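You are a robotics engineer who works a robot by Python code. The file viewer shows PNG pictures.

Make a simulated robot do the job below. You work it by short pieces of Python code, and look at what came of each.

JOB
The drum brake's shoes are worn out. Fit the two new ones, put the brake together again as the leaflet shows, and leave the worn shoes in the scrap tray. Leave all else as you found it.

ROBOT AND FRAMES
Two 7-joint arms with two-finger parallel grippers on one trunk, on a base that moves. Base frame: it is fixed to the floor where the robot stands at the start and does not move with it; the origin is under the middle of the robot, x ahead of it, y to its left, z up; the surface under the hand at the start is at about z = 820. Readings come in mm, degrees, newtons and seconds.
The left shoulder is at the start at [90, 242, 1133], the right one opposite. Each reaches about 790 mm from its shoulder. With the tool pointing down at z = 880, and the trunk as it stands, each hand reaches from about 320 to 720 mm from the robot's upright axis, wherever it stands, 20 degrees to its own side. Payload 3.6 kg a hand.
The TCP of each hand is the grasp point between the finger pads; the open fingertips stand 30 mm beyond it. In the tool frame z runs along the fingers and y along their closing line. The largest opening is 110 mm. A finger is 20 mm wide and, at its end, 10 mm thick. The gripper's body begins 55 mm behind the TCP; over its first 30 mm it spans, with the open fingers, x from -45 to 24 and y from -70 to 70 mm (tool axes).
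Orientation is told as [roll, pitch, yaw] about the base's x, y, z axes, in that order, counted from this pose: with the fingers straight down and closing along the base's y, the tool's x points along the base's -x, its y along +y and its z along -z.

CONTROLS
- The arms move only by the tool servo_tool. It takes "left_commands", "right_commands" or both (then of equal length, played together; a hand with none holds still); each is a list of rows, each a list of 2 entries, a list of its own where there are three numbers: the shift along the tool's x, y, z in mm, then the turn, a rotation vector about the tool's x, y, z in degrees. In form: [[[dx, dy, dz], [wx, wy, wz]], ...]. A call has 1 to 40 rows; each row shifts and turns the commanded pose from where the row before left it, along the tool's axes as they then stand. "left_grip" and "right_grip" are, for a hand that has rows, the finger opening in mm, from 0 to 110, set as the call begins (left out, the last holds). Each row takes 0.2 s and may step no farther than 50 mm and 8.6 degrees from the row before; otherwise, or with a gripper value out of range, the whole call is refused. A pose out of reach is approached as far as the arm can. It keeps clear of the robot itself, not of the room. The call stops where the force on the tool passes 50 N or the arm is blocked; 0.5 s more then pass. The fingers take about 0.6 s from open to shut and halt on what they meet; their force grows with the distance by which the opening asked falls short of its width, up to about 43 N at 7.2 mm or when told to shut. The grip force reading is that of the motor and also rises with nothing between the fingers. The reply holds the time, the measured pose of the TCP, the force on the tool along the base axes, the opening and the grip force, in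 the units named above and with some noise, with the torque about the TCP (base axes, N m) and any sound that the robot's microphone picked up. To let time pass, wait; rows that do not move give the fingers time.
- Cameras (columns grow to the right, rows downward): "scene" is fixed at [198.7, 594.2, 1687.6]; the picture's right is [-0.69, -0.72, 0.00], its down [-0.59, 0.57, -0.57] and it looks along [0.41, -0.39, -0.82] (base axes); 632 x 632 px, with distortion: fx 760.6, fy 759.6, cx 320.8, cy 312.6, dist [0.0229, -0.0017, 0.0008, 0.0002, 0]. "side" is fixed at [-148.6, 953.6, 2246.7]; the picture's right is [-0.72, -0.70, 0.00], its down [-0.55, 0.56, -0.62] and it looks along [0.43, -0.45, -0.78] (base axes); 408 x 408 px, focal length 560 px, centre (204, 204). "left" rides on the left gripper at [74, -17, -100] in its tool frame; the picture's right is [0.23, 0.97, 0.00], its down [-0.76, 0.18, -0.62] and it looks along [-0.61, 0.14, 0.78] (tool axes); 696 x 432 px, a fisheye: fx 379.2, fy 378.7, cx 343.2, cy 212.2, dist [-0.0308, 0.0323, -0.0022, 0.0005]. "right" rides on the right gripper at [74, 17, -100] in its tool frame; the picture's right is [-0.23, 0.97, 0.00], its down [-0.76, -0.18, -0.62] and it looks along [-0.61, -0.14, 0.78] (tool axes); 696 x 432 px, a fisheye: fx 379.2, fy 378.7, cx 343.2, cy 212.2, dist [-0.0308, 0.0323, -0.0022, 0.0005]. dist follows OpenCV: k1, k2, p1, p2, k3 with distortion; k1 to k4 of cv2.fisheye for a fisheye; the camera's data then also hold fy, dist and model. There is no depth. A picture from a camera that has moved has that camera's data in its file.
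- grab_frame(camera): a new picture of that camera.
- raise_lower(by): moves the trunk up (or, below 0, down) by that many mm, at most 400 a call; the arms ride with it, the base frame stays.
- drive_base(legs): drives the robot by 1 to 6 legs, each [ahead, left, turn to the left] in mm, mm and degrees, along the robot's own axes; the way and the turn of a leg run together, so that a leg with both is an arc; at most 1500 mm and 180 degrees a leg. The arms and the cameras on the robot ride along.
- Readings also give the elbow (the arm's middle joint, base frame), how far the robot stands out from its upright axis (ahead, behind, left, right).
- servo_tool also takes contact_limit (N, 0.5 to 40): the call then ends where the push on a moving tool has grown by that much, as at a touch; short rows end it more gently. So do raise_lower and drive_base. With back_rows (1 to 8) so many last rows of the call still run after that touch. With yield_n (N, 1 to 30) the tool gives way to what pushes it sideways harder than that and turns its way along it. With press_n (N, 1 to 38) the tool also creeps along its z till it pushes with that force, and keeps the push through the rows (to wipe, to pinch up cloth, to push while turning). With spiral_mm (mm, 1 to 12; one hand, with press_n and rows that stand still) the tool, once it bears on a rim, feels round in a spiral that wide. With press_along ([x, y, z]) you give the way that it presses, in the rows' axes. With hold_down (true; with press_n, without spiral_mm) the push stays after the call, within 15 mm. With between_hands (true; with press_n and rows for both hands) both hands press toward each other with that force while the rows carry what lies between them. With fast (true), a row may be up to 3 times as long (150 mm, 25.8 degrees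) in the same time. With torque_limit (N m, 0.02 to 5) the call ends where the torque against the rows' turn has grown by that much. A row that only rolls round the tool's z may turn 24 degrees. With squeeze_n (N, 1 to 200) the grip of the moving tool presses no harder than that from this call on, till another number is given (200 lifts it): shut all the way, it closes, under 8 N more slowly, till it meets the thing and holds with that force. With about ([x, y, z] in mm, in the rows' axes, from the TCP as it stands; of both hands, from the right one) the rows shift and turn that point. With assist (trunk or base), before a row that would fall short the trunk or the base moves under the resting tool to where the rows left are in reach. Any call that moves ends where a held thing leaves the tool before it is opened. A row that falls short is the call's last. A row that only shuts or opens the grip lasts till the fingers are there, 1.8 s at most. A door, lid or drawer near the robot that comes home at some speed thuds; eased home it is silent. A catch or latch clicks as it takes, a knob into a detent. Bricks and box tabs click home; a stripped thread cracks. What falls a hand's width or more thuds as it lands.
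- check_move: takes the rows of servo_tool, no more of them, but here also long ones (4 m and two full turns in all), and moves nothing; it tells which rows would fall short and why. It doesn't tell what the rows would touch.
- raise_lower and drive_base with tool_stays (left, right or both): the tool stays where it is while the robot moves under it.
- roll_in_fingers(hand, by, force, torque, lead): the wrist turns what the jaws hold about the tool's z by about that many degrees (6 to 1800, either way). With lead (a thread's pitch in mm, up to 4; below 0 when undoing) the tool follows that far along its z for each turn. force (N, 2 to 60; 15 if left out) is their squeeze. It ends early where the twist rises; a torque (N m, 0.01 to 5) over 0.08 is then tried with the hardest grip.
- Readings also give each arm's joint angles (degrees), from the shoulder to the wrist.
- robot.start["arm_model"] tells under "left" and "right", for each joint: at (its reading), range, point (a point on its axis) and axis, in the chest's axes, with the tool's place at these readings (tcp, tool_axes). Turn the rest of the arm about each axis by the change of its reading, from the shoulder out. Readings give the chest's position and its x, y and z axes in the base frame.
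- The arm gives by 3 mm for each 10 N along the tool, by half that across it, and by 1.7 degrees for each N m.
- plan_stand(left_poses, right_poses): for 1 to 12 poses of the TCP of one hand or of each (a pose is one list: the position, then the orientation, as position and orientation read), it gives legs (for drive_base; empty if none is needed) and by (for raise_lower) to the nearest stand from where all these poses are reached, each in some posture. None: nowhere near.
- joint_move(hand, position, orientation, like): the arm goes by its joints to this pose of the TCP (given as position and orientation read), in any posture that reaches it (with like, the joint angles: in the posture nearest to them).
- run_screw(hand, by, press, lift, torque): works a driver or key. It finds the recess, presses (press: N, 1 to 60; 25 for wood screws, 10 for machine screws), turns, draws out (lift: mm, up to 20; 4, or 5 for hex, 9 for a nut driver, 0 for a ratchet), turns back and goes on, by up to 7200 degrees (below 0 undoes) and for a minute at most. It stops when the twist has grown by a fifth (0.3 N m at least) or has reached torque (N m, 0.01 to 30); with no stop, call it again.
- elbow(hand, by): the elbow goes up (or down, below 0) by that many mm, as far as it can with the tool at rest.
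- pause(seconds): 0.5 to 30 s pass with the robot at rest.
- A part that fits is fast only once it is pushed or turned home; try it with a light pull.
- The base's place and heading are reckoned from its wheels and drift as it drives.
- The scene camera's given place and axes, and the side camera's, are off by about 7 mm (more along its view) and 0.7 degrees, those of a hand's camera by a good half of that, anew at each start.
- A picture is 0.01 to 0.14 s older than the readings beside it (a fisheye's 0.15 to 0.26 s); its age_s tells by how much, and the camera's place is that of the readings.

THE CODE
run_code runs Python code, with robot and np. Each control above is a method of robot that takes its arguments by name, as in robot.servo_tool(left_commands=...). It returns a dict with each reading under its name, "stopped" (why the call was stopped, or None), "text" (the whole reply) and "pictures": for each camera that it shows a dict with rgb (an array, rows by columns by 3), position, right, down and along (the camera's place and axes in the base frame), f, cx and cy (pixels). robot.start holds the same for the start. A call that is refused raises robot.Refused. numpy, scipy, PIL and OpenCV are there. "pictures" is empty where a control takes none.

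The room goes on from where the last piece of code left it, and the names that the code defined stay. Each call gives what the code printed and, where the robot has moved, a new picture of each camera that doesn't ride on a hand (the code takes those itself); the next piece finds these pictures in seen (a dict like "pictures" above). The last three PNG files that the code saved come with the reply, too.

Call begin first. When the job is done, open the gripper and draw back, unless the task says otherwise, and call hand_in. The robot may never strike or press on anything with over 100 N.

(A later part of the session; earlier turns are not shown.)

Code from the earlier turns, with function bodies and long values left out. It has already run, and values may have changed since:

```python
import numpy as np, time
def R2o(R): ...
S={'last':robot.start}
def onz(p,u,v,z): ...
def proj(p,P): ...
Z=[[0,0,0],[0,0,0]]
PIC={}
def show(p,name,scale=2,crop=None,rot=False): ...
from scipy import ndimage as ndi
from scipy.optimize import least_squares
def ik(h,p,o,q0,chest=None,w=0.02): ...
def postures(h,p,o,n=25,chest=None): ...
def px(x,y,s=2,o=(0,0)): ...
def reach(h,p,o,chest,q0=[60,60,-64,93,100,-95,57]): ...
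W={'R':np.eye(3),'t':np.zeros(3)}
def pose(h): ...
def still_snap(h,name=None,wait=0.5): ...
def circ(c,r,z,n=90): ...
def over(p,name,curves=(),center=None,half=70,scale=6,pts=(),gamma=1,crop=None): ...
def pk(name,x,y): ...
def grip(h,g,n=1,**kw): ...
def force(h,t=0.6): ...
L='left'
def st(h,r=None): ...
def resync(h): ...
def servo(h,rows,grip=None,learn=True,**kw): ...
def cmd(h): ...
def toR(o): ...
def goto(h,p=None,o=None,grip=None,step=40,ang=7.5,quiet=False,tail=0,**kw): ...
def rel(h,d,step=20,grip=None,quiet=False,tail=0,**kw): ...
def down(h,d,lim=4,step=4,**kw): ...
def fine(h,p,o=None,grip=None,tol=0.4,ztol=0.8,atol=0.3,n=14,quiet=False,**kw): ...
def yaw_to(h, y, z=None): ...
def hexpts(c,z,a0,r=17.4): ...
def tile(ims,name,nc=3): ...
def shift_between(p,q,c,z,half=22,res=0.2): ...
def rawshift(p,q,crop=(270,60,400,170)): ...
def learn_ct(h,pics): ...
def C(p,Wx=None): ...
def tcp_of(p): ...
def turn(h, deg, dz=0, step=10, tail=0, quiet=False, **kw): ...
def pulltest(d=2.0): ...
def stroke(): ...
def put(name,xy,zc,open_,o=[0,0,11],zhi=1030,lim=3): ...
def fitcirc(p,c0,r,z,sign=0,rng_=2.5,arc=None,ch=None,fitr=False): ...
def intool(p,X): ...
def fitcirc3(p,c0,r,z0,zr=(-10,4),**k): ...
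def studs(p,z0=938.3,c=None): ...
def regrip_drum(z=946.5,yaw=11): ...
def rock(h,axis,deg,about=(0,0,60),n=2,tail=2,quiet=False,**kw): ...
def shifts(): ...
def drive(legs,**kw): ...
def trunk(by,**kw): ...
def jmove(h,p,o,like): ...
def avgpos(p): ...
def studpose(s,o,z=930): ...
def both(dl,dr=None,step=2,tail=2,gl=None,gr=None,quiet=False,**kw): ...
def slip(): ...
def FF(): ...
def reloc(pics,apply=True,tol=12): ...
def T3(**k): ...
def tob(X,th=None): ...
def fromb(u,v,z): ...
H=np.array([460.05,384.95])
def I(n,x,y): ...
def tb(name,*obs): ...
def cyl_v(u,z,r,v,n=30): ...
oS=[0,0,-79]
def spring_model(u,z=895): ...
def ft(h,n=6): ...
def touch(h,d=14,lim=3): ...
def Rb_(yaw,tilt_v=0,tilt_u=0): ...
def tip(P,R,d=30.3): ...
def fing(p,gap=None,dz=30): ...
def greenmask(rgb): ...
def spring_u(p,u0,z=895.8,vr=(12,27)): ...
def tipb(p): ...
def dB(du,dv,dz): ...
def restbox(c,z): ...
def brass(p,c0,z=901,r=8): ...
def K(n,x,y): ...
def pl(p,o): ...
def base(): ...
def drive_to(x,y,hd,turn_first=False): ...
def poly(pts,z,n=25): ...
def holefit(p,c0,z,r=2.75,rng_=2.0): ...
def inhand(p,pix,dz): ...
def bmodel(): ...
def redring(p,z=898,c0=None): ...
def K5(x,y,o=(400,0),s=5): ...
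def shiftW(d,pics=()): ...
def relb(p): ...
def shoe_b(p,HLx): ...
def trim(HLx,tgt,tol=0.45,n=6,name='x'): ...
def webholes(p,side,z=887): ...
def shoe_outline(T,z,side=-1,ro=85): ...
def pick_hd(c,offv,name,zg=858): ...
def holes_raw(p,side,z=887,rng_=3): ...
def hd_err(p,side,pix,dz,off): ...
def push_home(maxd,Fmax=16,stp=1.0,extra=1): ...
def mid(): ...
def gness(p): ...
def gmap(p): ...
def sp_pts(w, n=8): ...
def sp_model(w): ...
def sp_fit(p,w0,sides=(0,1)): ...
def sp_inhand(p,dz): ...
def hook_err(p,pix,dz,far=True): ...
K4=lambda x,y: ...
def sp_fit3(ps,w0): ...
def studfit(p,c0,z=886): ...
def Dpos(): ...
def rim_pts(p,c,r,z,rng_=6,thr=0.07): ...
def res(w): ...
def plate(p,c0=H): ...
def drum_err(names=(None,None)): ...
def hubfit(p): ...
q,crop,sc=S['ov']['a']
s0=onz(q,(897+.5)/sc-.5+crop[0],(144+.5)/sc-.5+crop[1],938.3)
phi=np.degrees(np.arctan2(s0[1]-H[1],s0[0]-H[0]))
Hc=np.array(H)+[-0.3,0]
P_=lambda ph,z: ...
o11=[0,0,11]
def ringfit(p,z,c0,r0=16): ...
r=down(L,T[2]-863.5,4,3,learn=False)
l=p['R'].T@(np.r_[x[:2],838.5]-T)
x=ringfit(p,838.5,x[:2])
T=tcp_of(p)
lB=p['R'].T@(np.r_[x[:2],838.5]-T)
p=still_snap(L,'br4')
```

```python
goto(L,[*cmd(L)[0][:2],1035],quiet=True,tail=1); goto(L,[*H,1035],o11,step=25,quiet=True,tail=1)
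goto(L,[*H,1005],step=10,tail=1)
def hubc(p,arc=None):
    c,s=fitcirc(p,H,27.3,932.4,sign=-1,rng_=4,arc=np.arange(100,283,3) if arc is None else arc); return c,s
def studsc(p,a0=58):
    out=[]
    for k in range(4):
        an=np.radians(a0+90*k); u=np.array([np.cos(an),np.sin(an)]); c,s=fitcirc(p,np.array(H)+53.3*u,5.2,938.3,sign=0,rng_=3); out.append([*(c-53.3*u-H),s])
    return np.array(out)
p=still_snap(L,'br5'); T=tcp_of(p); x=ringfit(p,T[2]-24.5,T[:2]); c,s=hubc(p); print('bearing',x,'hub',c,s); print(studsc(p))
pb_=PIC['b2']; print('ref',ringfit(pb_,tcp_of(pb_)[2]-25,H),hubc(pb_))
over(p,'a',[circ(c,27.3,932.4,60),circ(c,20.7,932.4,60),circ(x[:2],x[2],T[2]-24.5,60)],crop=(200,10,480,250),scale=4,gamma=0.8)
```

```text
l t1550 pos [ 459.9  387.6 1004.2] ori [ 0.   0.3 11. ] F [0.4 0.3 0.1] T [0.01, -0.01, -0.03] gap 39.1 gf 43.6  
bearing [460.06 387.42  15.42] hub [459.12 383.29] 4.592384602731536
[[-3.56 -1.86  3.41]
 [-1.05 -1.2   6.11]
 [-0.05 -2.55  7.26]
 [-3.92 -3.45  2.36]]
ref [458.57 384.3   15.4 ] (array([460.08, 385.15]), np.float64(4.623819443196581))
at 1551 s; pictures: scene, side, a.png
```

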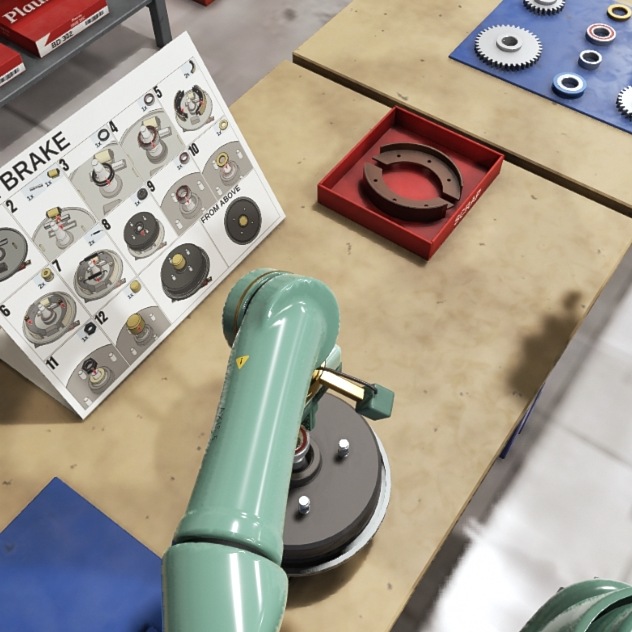

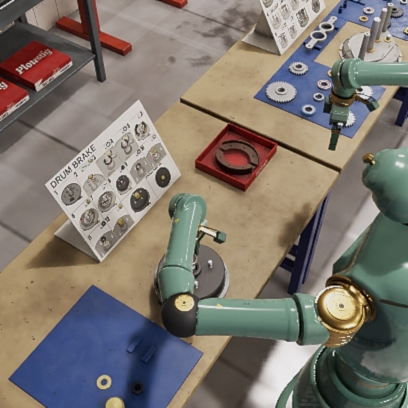

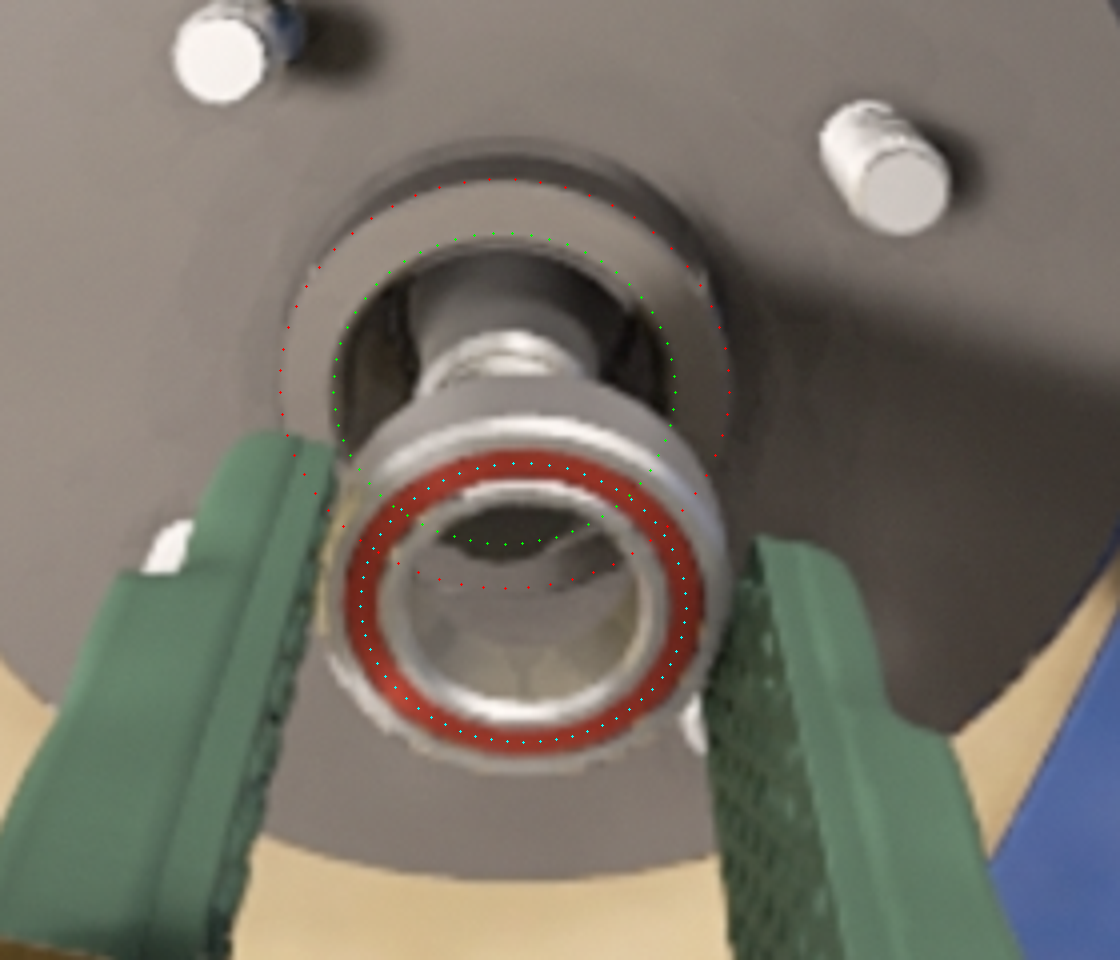

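```python
e=c-x[:2]; rel(L,[e[0],e[1],0],learn=False,quiet=True,tail=1)
p=still_snap(L,'br6'); T=tcp_of(p); x=ringfit(p,T[2]-24.5,T[:2]); c,s=hubc(p); e=c-x[:2]; print(e)
rel(L,[0.6*e[0],0.6*e[1],0],learn=False,quiet=True)
r=down(L,T[2]-982,3,2,learn=False)
p=still_snap(L,'br7'); T=tcp_of(p); x=ringfit(p,T[2]-24.5,T[:2]); c,s=hubc(p); c2,s2=fitcirc(p,c,8.0,959,sign=0,rng_=2); print('bearing',x,'hub',c,s,'spindle',c2,s2)
over(p,'a',[circ(c,27.3,932.4,60),circ(c2,8,959,40),circ(x[:2],x[2],T[2]-24.5,60)],crop=(230,40,450,240),scale=5,gamma=0.8)
```

```text
[-0.27  0.04]
l t1555 pos [460.5 383.  981.4] ori [ 0.   0.3 11. ] F [-0.  -0.1 -0.6] T [0.07, 0.01, 0.03] gap 39.1 gf 43.1  
bearing [459.83 383.07  15.41] hub [458.74 382.99] 4.575173525746726 spindle [456.67 382.47] 4.549079422917991
at 1555 s; pictures: scene, side, a.png
```

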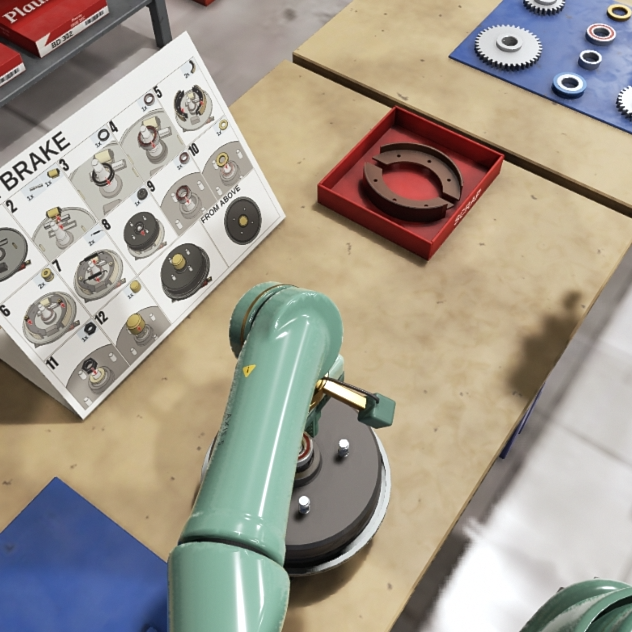

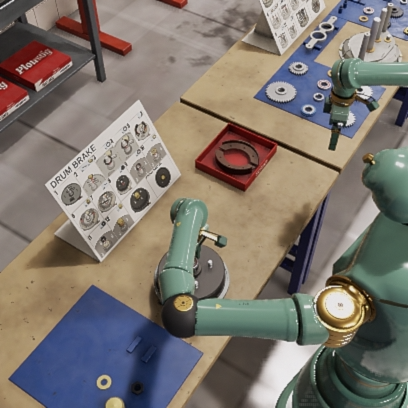

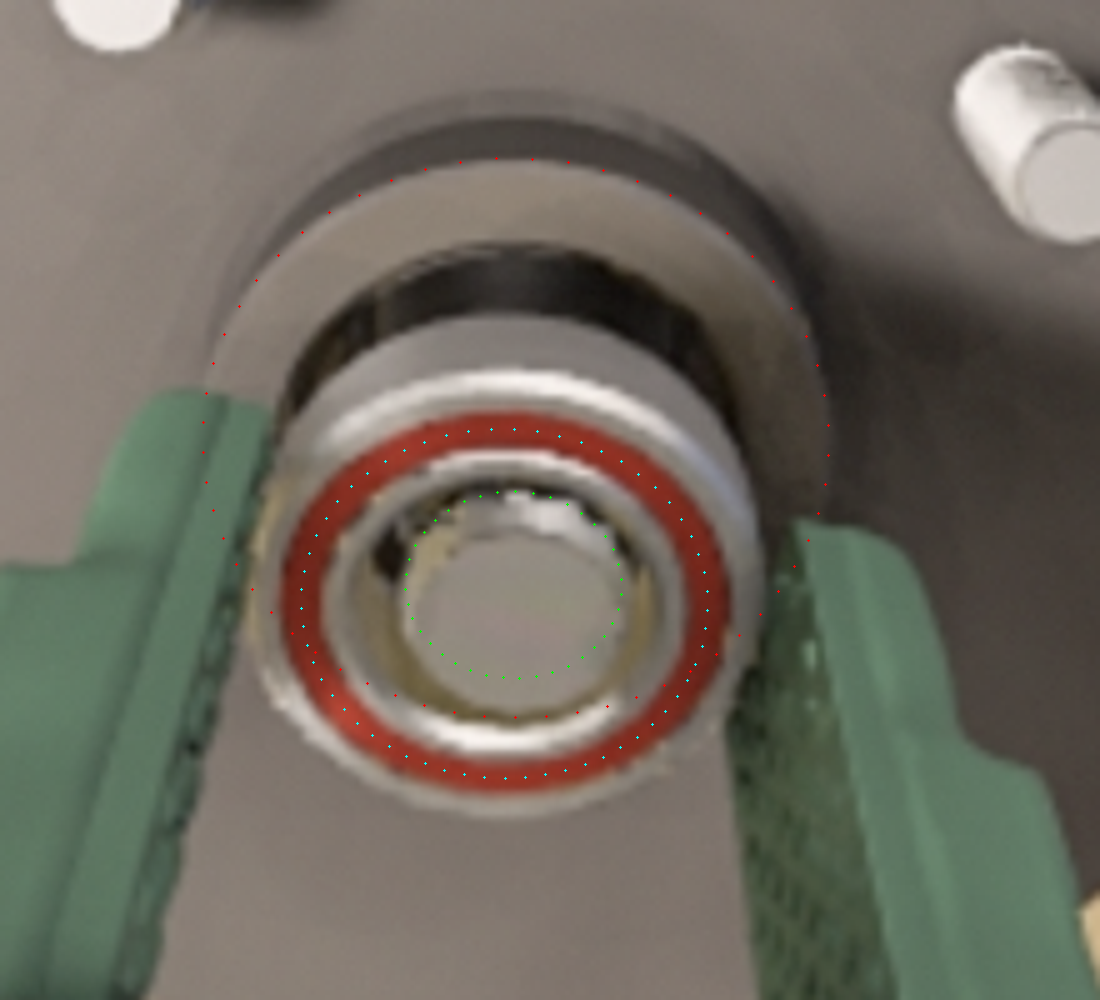

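```python
rel(L,[-0.5,0.3,0],learn=False,quiet=True)
r=down(L,20,4,1.5,learn=False); force(L)
p=still_snap(L,'br8'); T=tcp_of(p); print('top z',T[2]-24.5)
tile([over(PIC[n],None,crop=(230,70,450,250),scale=3,gamma=0.8) for n in ('br8','b1')],'a',2)
```

```text
l t1558 pos [458.9 383.3 975.1] ori [ 0.   0.3 11. ] F [-0.2  0.2  0.4] T [0.01, 0.03, 0.0] gap 39.1 gf 43.0 STOP: stopped in row 7 (left hand): the force on the tool changed by as much as was asked; the c 
l t1558 pos [459.  383.1 975. ] ori [ 0.3  0.2 11. ] Fm [-0.8  2.1  0.9] T [0.12, 0.05, 0.01] gap 39.1 gf 43.2  
top z 951.3163413196232
at 1559 s; pictures: scene, side, a.png
```

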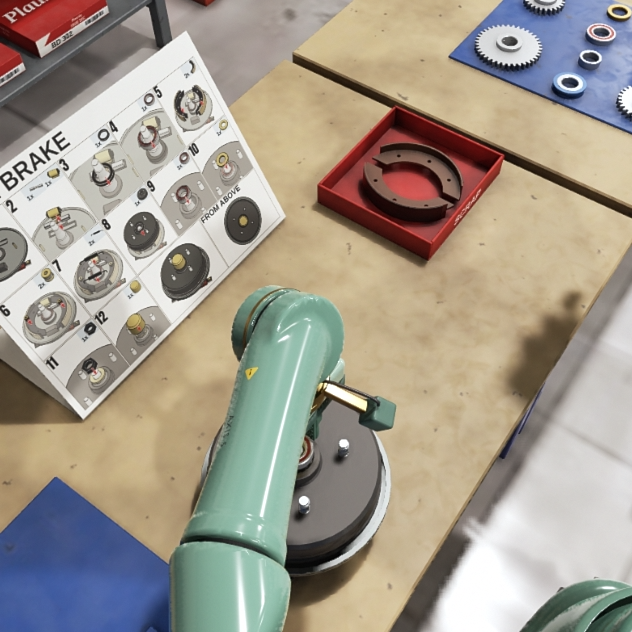

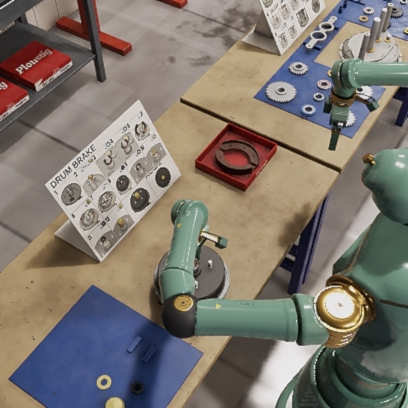

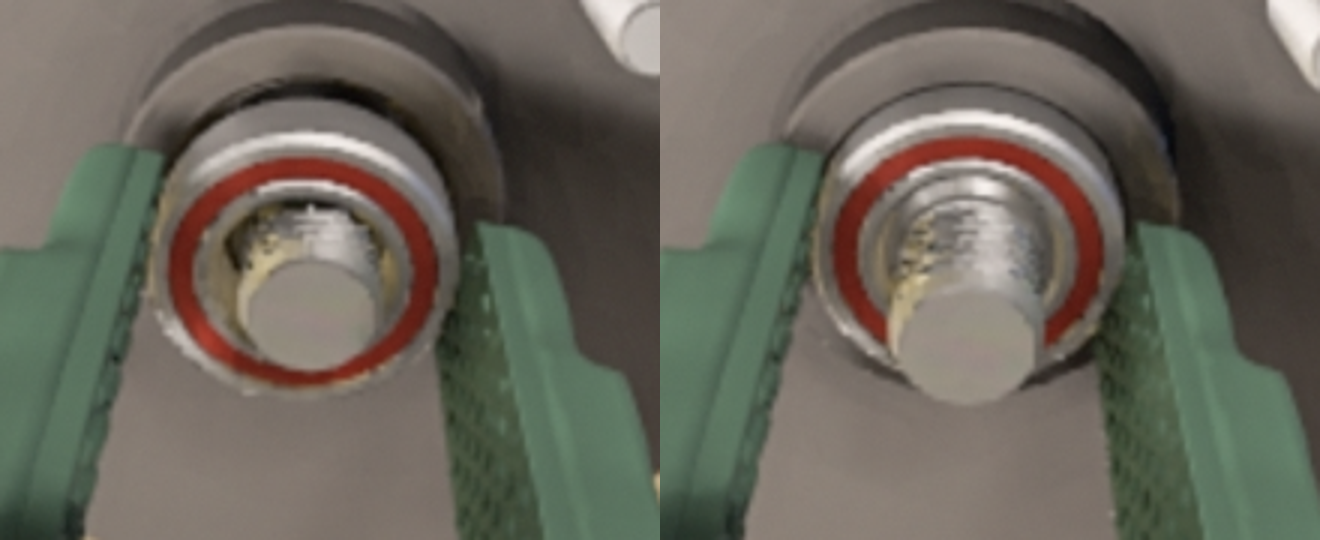

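```python
def comply_down(maxd,Fmax=8,stp=1.0,zstop=None,k=0.15):
    F=np.array(S['last'].get('left_mean force',[0,0,0])); heard=None
    for i in range(int(maxd/stp)):
        f=W['R']@F; lat=np.clip(k*f[:2],-0.6,0.6)*(np.hypot(*f[:2])>0.7)
        r=rel(L,[lat[0],lat[1],-stp],step=2,learn=False,tail=2); F=np.array(r['left_mean force'])
        if r.get('heard'): heard=r['heard']; break
        if F[2]>Fmax or r['stopped']: break
    return heard
comply_down(18,Fmax=8)
p=still_snap(L,'br9'); T=tcp_of(p); print('top z',T[2]-24.5)
tile([over(PIC[n],None,crop=(230,70,450,250),scale=3,gamma=0.8) for n in ('br9','b1')],'a',2)
```

```text
l t1559 pos [459.3 383.2 975.2] ori [ 0.2  0.3 11. ] Fm [-2.8  2.4  1.7] T [0.08, 0.07, 0.01] gap 39.1 gf 43.2  
l t1560 pos [458.8 383.4 974.7] ori [ 0.3  0.1 11. ] Fm [-1.6  2.4  5.2] T [0.12, 0.06, 0.01] gap 39.1 gf 42.7  
l t1561 pos [457.9 382.8 971.6] ori [ 0.1  0.3 11. ] Fm [-1.6  2.  -0.5] T [0.06, 0.04, -0.03] gap 39.1 gf 43.2  
l t1562 pos [458.7 382.4 971.8] ori [ 0.2  0.4 11. ] Fm [-3.5  2.4  0.7] T [0.09, 0.1, 0.01] gap 39.1 gf 43.3  
l t1562 pos [458.5 383.2 969.9] ori [ 0.1  0.3 10.9] Fm [-1.3  1.6 -0.2] T [0.08, 0.05, 0.01] gap 39.1 gf 42.7  
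l t1564 pos [458.6 383.6 968. ] ori [ 0.   0.2 10.9] Fm [ 0.1 -0.3 -0.6] T [0.0, -0.05, -0.04] gap 39.1 gf 42.5  
l t1564 pos [458.5 383.6 967.7] ori [ 0.  -0.1 10.9] Fm [ 2.2 -1.   0.6] T [-0.02, -0.13, -0.01] gap 39.1 gf 42.8  
l t1565 pos [458.6 383.5 967.5] ori [ 0.   0.  10.9] Fm [2.8 0.3 2.6] T [0.03, -0.07, 0.0] gap 39.1 gf 43.1  
l t1566 pos [458.7 383.4 967.4] ori [-0.1  0.2 11.1] Fm [ 1.7 -1.1  3.1] T [0.0, -0.01, 0.0] gap 39.1 gf 42.5  
l t1566 pos [457.9 383.4 964.7] ori [-0.1  0.1 11.1] Fm [ 2.1 -1.2 -0.7] T [-0.05, -0.09, -0.01] gap 39.1 gf 42.9  
l t1567 pos [457.7 383.2 964.2] ori [ 0.  0. 11.] Fm [ 2.2 -1.5  0.5] T [-0.05, -0.07, -0.02] gap 39.1 gf 42.5  
l t1568 pos [457.8 383.3 964.2] ori [-0.1  0.1 11. ] Fm [ 1.7 -1.6  1.2] T [-0.04, -0.07, -0.03] gap 39.1 gf 42.8  
l t1568 pos [457.9 383.3 964.2] ori [ 0.   0.1 11. ] Fm [-0.9 -0.1  3.8] T [0.0, -0.01, 0.04] gap 39.1 gf 42.5  
l t1569 pos [457.7 383.2 964.2] ori [ 0.  0. 11.] Fm [1.7 0.4 6.2] T [-0.01, -0.06, -0.03] gap 39.1 gf 42.9  
l t1570 pos [457.7 383.1 964.2] ori [ 0.1  0.  11. ] Fm [0.3 1.7 8.6] T [0.03, 0.02, 0.05] gap 39.1 gf 42.9  
top z 940.0149114454455
at 1570 s; pictures: scene, side, a.png
```

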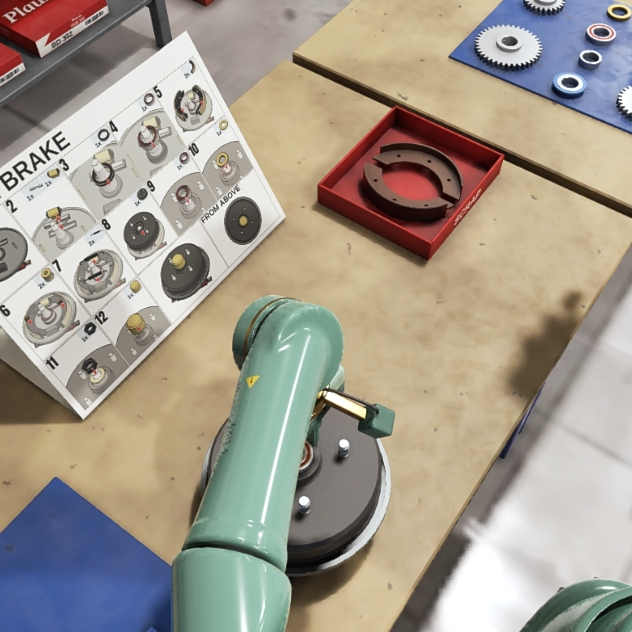

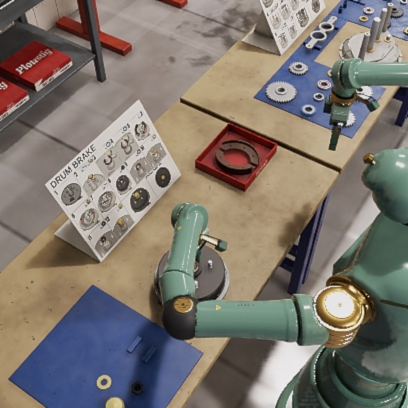

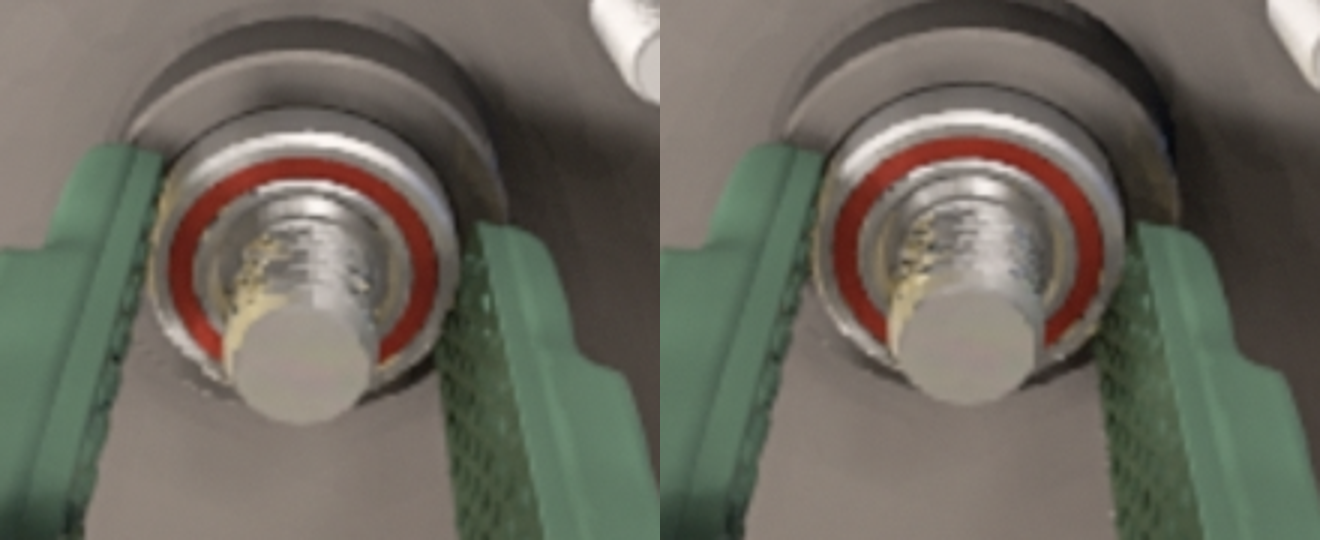

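```python
rel(L,[0,0,2],step=1,learn=False,quiet=True,tail=2); grip(L,50,n=3); resync(L)
rel(L,[0,0,30],step=5,quiet=True,contact_limit=5); p=still_snap(L,'br10'); print(ringfit(p,940.5,H),hubc(p))
goto(L,[*H,1035],quiet=True); goto(L,[423,744.5,1035],o11,grip=50,quiet=True,tail=1); goto(L,[423,744.5,890],step=25,tail=1)
p=still_snap(L,'wa0'); cW,s=fitcirc(p,[423,744.5],18,828,sign=-1,ch=[0.6,0.6,-0.8],rng_=6); print(cW,s,tcp_of(p))
over(p,'a',[circ(cW,18,828,60)],crop=(200,10,480,250),scale=4)
```

```text
l t1572 pos [460.1 383.5 964.7] ori [ 0.1  0.3 11. ] Fm [-0.1  0.  -0.1] T [-0.01, 0.04, 0.02] gap 49.8 gf 0.1  
[460.73 383.76  15.54] (array([460.01, 383.19]), np.float64(4.626745683641212))
l t1580 pos [422.8 742.5 890.3] ori [ 0.   0.  10.9] F [ 0.1  0.4 -0.1] T [0.02, -0.01, 0.0] gap 49.8 gf 0.0  
[422.85 743.37] 6.309824548054408 [423.39 742.95 890.45]
at 1580 s; pictures: scene, side, a.png
```

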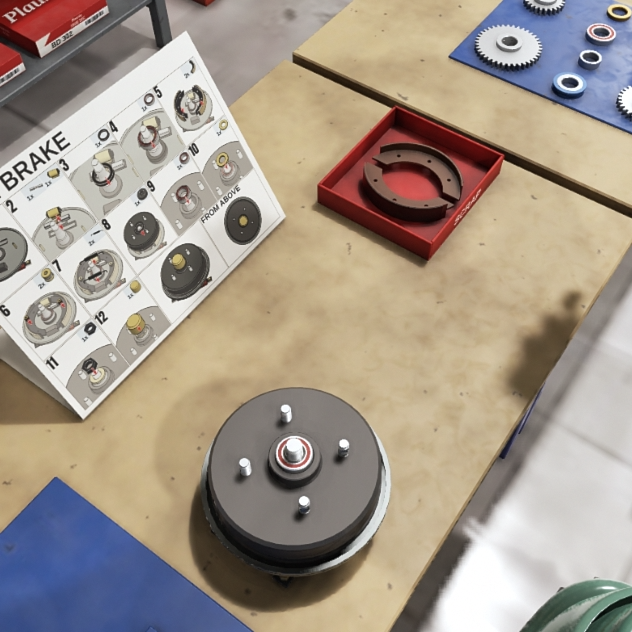

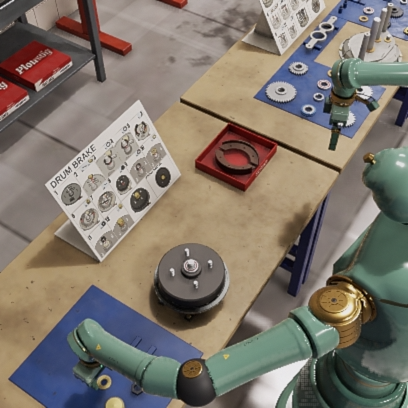

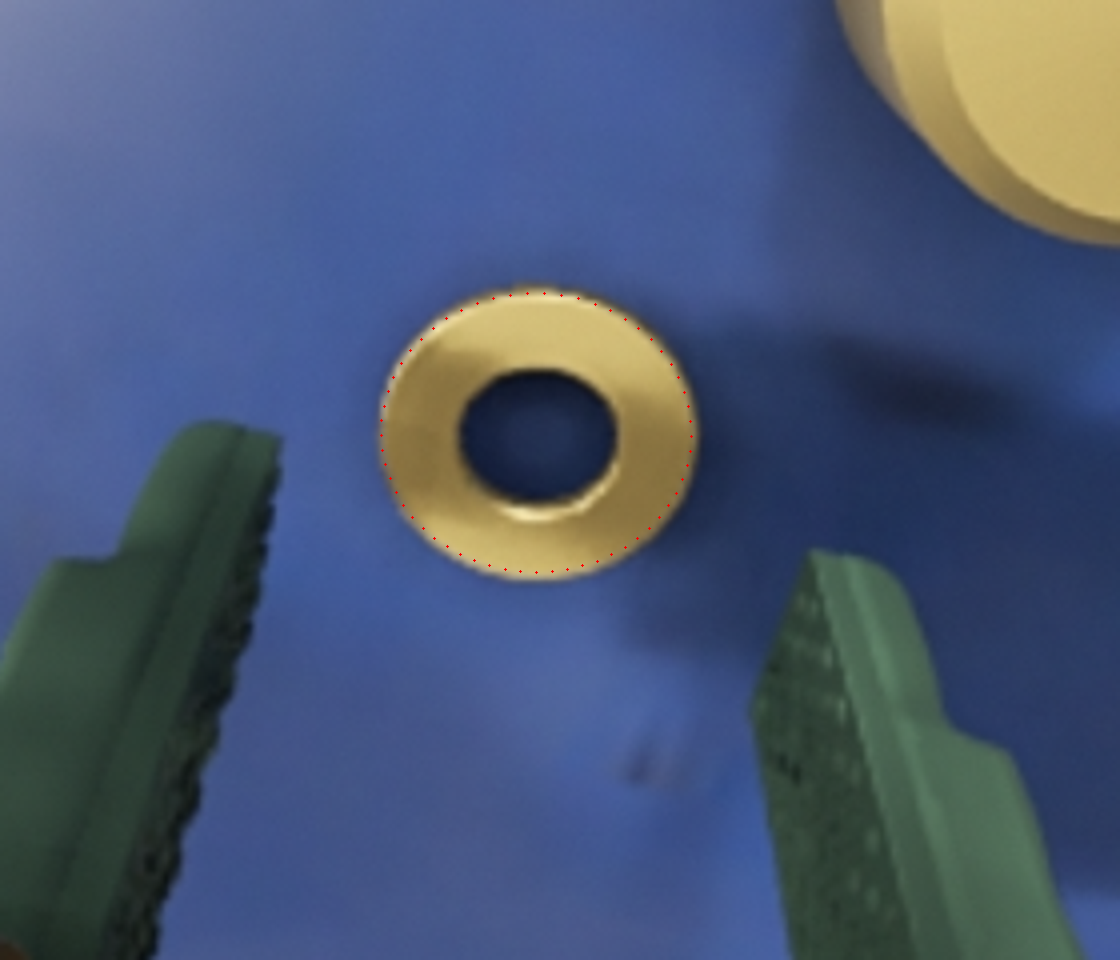

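```python
T=tcp_of(p); rel(L,[cW[0]-T[0],cW[1]-T[1],864-T[2]],step=8,learn=False,quiet=True,tail=1)
p=still_snap(L,'wa1'); c,s=fitcirc(p,cW,18.5,828,sign=-1,ch=[0.6,0.6,-0.8],rng_=3); T=tcp_of(p); print(c,s,T)
assert s>4
rel(L,[0.7*(c[0]-T[0]),0.7*(c[1]-T[1]),0],learn=False,quiet=True)
r=down(L,14,2.5,1.5,learn=False); force(L)
rel(L,[0,0,1.3],step=1.3,learn=False,tail=2)
p=still_snap(L,'wa2'); c,s=fitcirc(p,c,18.5,828,sign=-1,ch=[0.6,0.6,-0.8],rng_=3); T=tcp_of(p); print(p['R'].T@(np.r_[c,828]-T),s)
assert s>4
grip(L,41,n=2); grip(L,0,n=6,squeeze_n=25)
p=still_snap(L,'wa3'); dzW=tcp_of(p)[2]-828; print(dzW)
rel(L,[0,0,25],step=5,tail=2); p=still_snap(L,'wa4')
tile([over(PIC[n],None,crop=(230,70,450,250),scale=3,gamma=0.8) for n in ('wa3','wa4','w4')],'a',3)
```

```text
[423.96 743.29] 6.775299813561087 [423.11 743.95 864.15]
l t1584 pos [422.8 745.2 855. ] ori [ 0.   0.  10.9] F [-0.  -1.6  2. ] T [-0.05, 0.04, -0.01] gap 49.8 gf 0.0 STOP: stopped in row 7 (left hand): the force on the tool changed by as much as was asked; the c 
l t1585 pos [423.4 743.9 854.4] ori [-0.  -0.1 11. ] Fm [0.1 1.  1.3] T [0.01, 0.0, -0.01] gap 50.0 gf 0.1  
l t1585 pos [422.4 743.9 856.8] ori [ 0.  0. 11.] Fm [ 0.1 -0.1  0.2] T [-0.02, -0.01, -0.01] gap 50.1 gf 0.0  
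[-0.29 -0.83 29.15] 6.9022145043081435
l t1587 pos [422.4 745.2 855.6] ori [ 0.  0. 11.] Fm [-0.   0.1 -0.1] T [0.0, 0.02, 0.04] gap 40.7 gf 0.0  
l t1588 pos [424.3 743.9 857.4] ori [ 0.   0.1 11. ] Fm [-0.2 -0.   0.1] T [-0.01, 0.0, 0.0] gap 35.7 gf 24.1  
29.73549900479736
l t1590 pos [423.1 744.1 880.7] ori [ 0.  0. 11.] Fm [-0.1  0.1 -0.7] T [0.01, 0.01, -0.01] gap 35.7 gf 24.5
at 1591 s; pictures: scene, side, a.png
```

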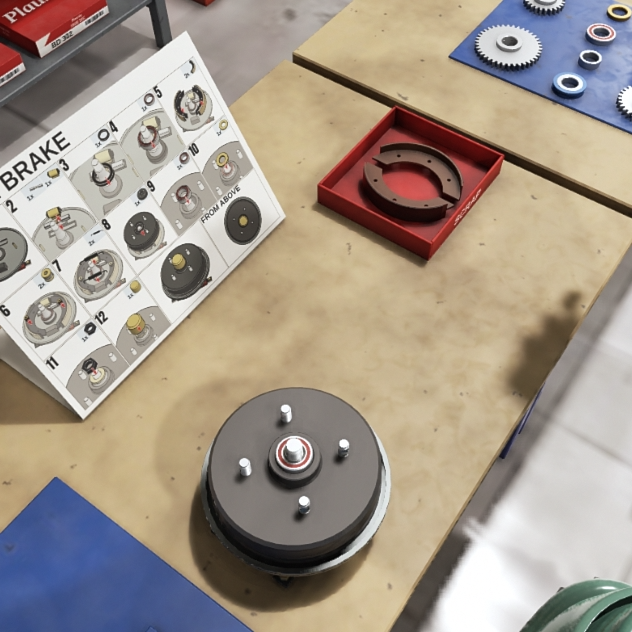

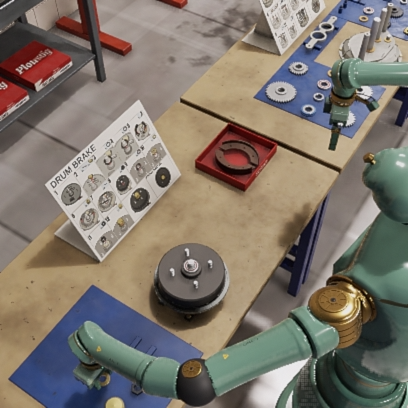

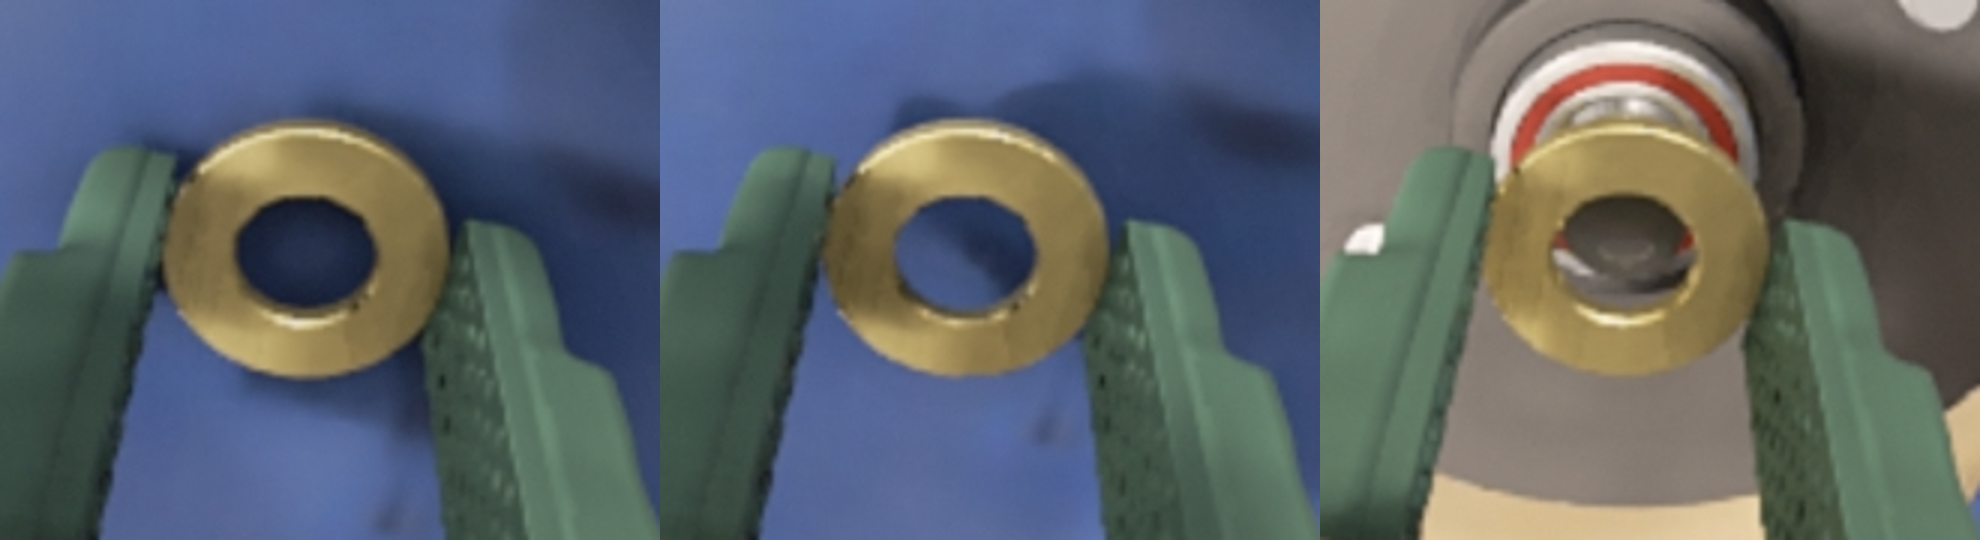

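```python
rel(L,[0,0,-18],step=5,quiet=True,learn=False); r=down(L,12,2.5,1.5,learn=False)
grip(L,41,n=3); r=down(L,5,2.5,0.8,learn=False); force(L)
rel(L,[0,0,0.6],step=0.6,learn=False,tail=2)
grip(L,0,n=6,squeeze_n=25)
p=still_snap(L,'wa3'); dzW=tcp_of(p)[2]-828; print(dzW)
rel(L,[0,0,25],step=5,tail=2); p=still_snap(L,'wa4')
tile([over(PIC[n],None,crop=(230,70,450,250),scale=3,gamma=0.8) for n in ('wa3','wa4','w4')],'a',3)
```

```text
l t1594 pos [423.3 743.6 855.8] ori [ 0.  0. 11.] F [-1.1 -0.4  1.4] T [-0.03, -0.01, -0.01] gap 35.7 gf 23.9 STOP: stopped in row 7 (left hand): the force on the tool changed by as much as was asked; the c 
l t1595 pos [423.1 744.1 855.8] ori [ 0.   0.1 11. ] Fm [0.  0.2 0.4] T [0.0, 0.01, -0.05] gap 40.7 gf 0.0  
l t1596 pos [423.5 744.4 855.5] ori [ 0.   0.1 11. ] F [-1.8  0.9  2.1] T [-0.02, 0.01, 0.0] gap 40.7 gf 0.1 STOP: stopped in row 3 (left hand): the force on the tool changed by as much as was asked; the c 
l t1597 pos [423.5 744.4 855.5] ori [ 0.   0.1 11. ] Fm [-0.5  0.2  1.1] T [-0.02, 0.05, 0.0] gap 40.7 gf 0.2  
l t1598 pos [421.9 743.5 855.9] ori [ 0.   0.1 11. ] Fm [-0.2 -0.2 -0.3] T [0.0, -0.01, -0.01] gap 40.7 gf 0.2  
l t1599 pos [421.8 743.2 856.1] ori [ 0.   0.1 11. ] Fm [-0.1  0.2  0.2] T [-0.01, 0.0, -0.02] gap 36.2 gf 23.8  
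28.23549900479736
l t1601 pos [422.2 744.6 882.3] ori [ 0.   0.1 11. ] Fm [-0.1  0.2 -0. ] T [-0.01, 0.0, -0.02] gap 36.2 gf 23.5
at 1602 s; pictures: scene, side, a.png
```

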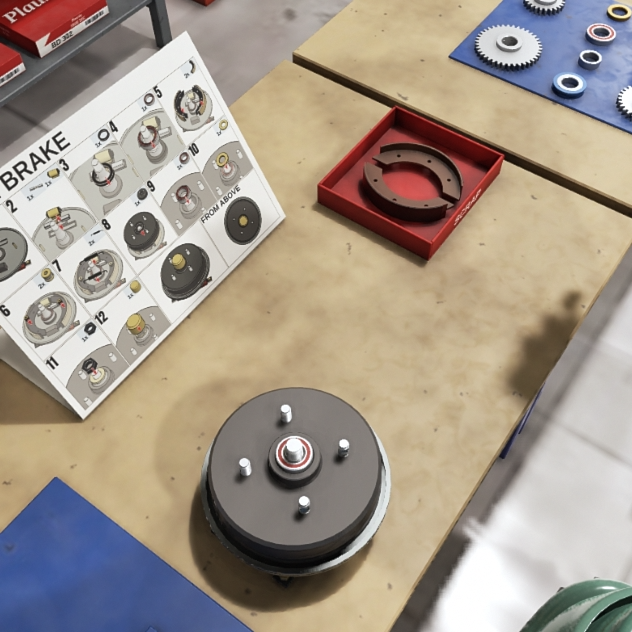

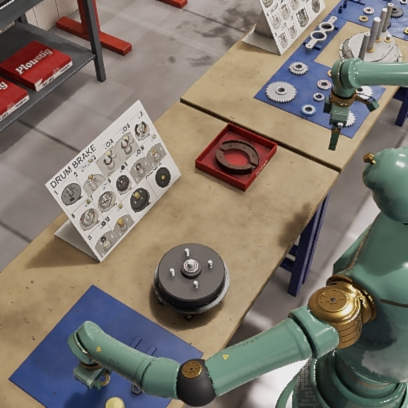

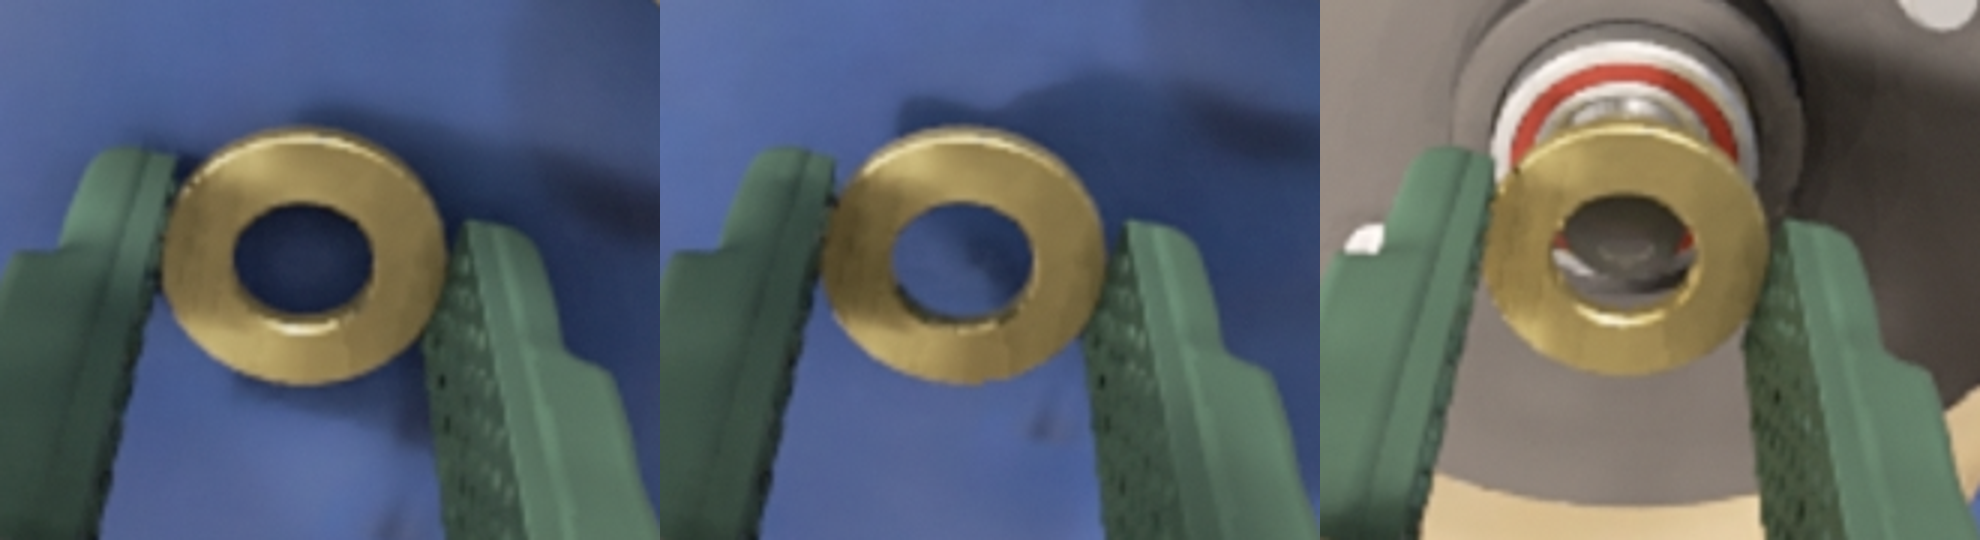

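```python
p=PIC['wa3']; c,s=fitcirc(p,tcp_of(p)[:2],9.6,828,sign=1,ch=[0.6,0.6,-0.8],rng_=3,arc=np.arange(100,283,4)); c2,s2=fitcirc(p,tcp_of(p)[:2],18.4,828,sign=-1,ch=[0.6,0.6,-0.8],rng_=3,arc=np.r_[-60:85:4]); print(c,c2)
pixW=proj(C(p),[*((c+c2)/2),828])[0]; dzW=27.7; print(pixW)
goto(L,[*cmd(L)[0][:2],1030],step=25,quiet=True,tail=1); goto(L,[459.3,383.3,1030],o11,step=20,quiet=True,tail=1)
goto(L,[459.3,383.3,997],step=10,tail=1)
def werr(name):
    p=still_snap(L,name); T=tcp_of(p); w=onz(C(p),*pixW,T[2]-dzW); x=ringfit(p,940.5,H,15.5); c,s=hubc(p)
    tg=c+[0.5,0.3] if x is None else (x[:2]+c+[0.5,0.3])/2
    print('washer',w,'ring',x,'hub',c,'err',tg-w[:2]); return tg-w[:2],p
e,p=werr('wa5'); rel(L,[0.9*e[0],0.9*e[1],-3],learn=False,quiet=True,tail=1)
e,p=werr('wa6')
over(p,'a',crop=(230,40,450,240),scale=5,gamma=0.8,pts=[onz(C(p),*pixW,tcp_of(p)[2]-dzW)])
```

```text
[423.29 743.65] [423.48 743.79]
[330.12 159.18]
l t1609 pos [458.9 382.7 998.1] ori [-0.2 -0.2 11.1] F [-0.2  0.3 -1.2] T [0.0, -0.01, -0.03] gap 36.2 gf 23.9  
washer [459.3  383.14 970.24] ring [458.89 384.05  15.7 ] hub [458.01 383.42] err [-0.6   0.75]
washer [459.1  382.81 967.84] ring [459.05 383.15  15.78] hub [458.06 382.38] err [-0.29  0.1 ]
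at 1610 s; pictures: scene, side, a.png
```

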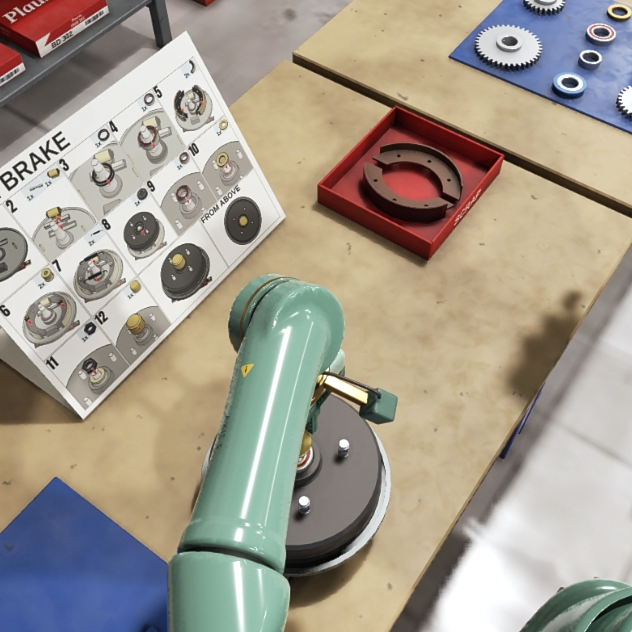

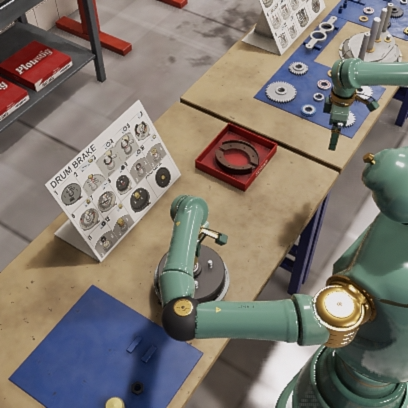

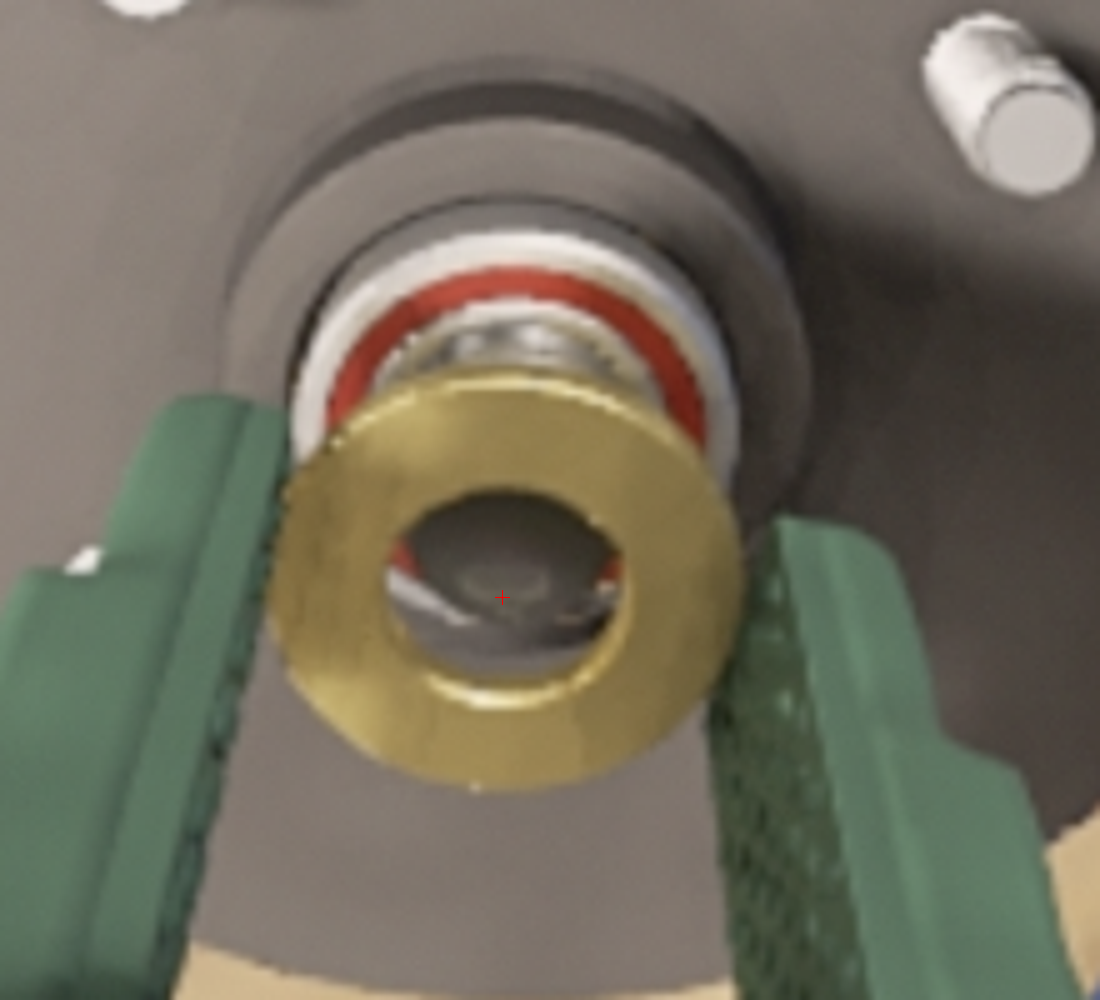

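```python
r=down(L,12,2,1.0,learn=False); force(L)
e,p=werr('wa7')
over(p,'a',crop=(230,40,450,240),scale=5,gamma=0.8)
```

```text
l t1613 pos [458.7 383.5 983.3] ori [-0.2 -0.2 11.1] F [-0.  -0.3 -0.1] T [-0.02, 0.0, -0.02] gap 36.2 gf 23.7  
l t1614 pos [458.9 383.4 983.2] ori [-0.2 -0.2 11.1] Fm [-0.   0.1 -0.4] T [0.03, -0.01, 0.0] gap 36.2 gf 24.0  
washer [459.94 384.39 954.95] ring [460.91 384.45  16.98] hub [458.84 383.13] err [ 0.19 -0.45]
at 1614 s; pictures: scene, side, a.png
```

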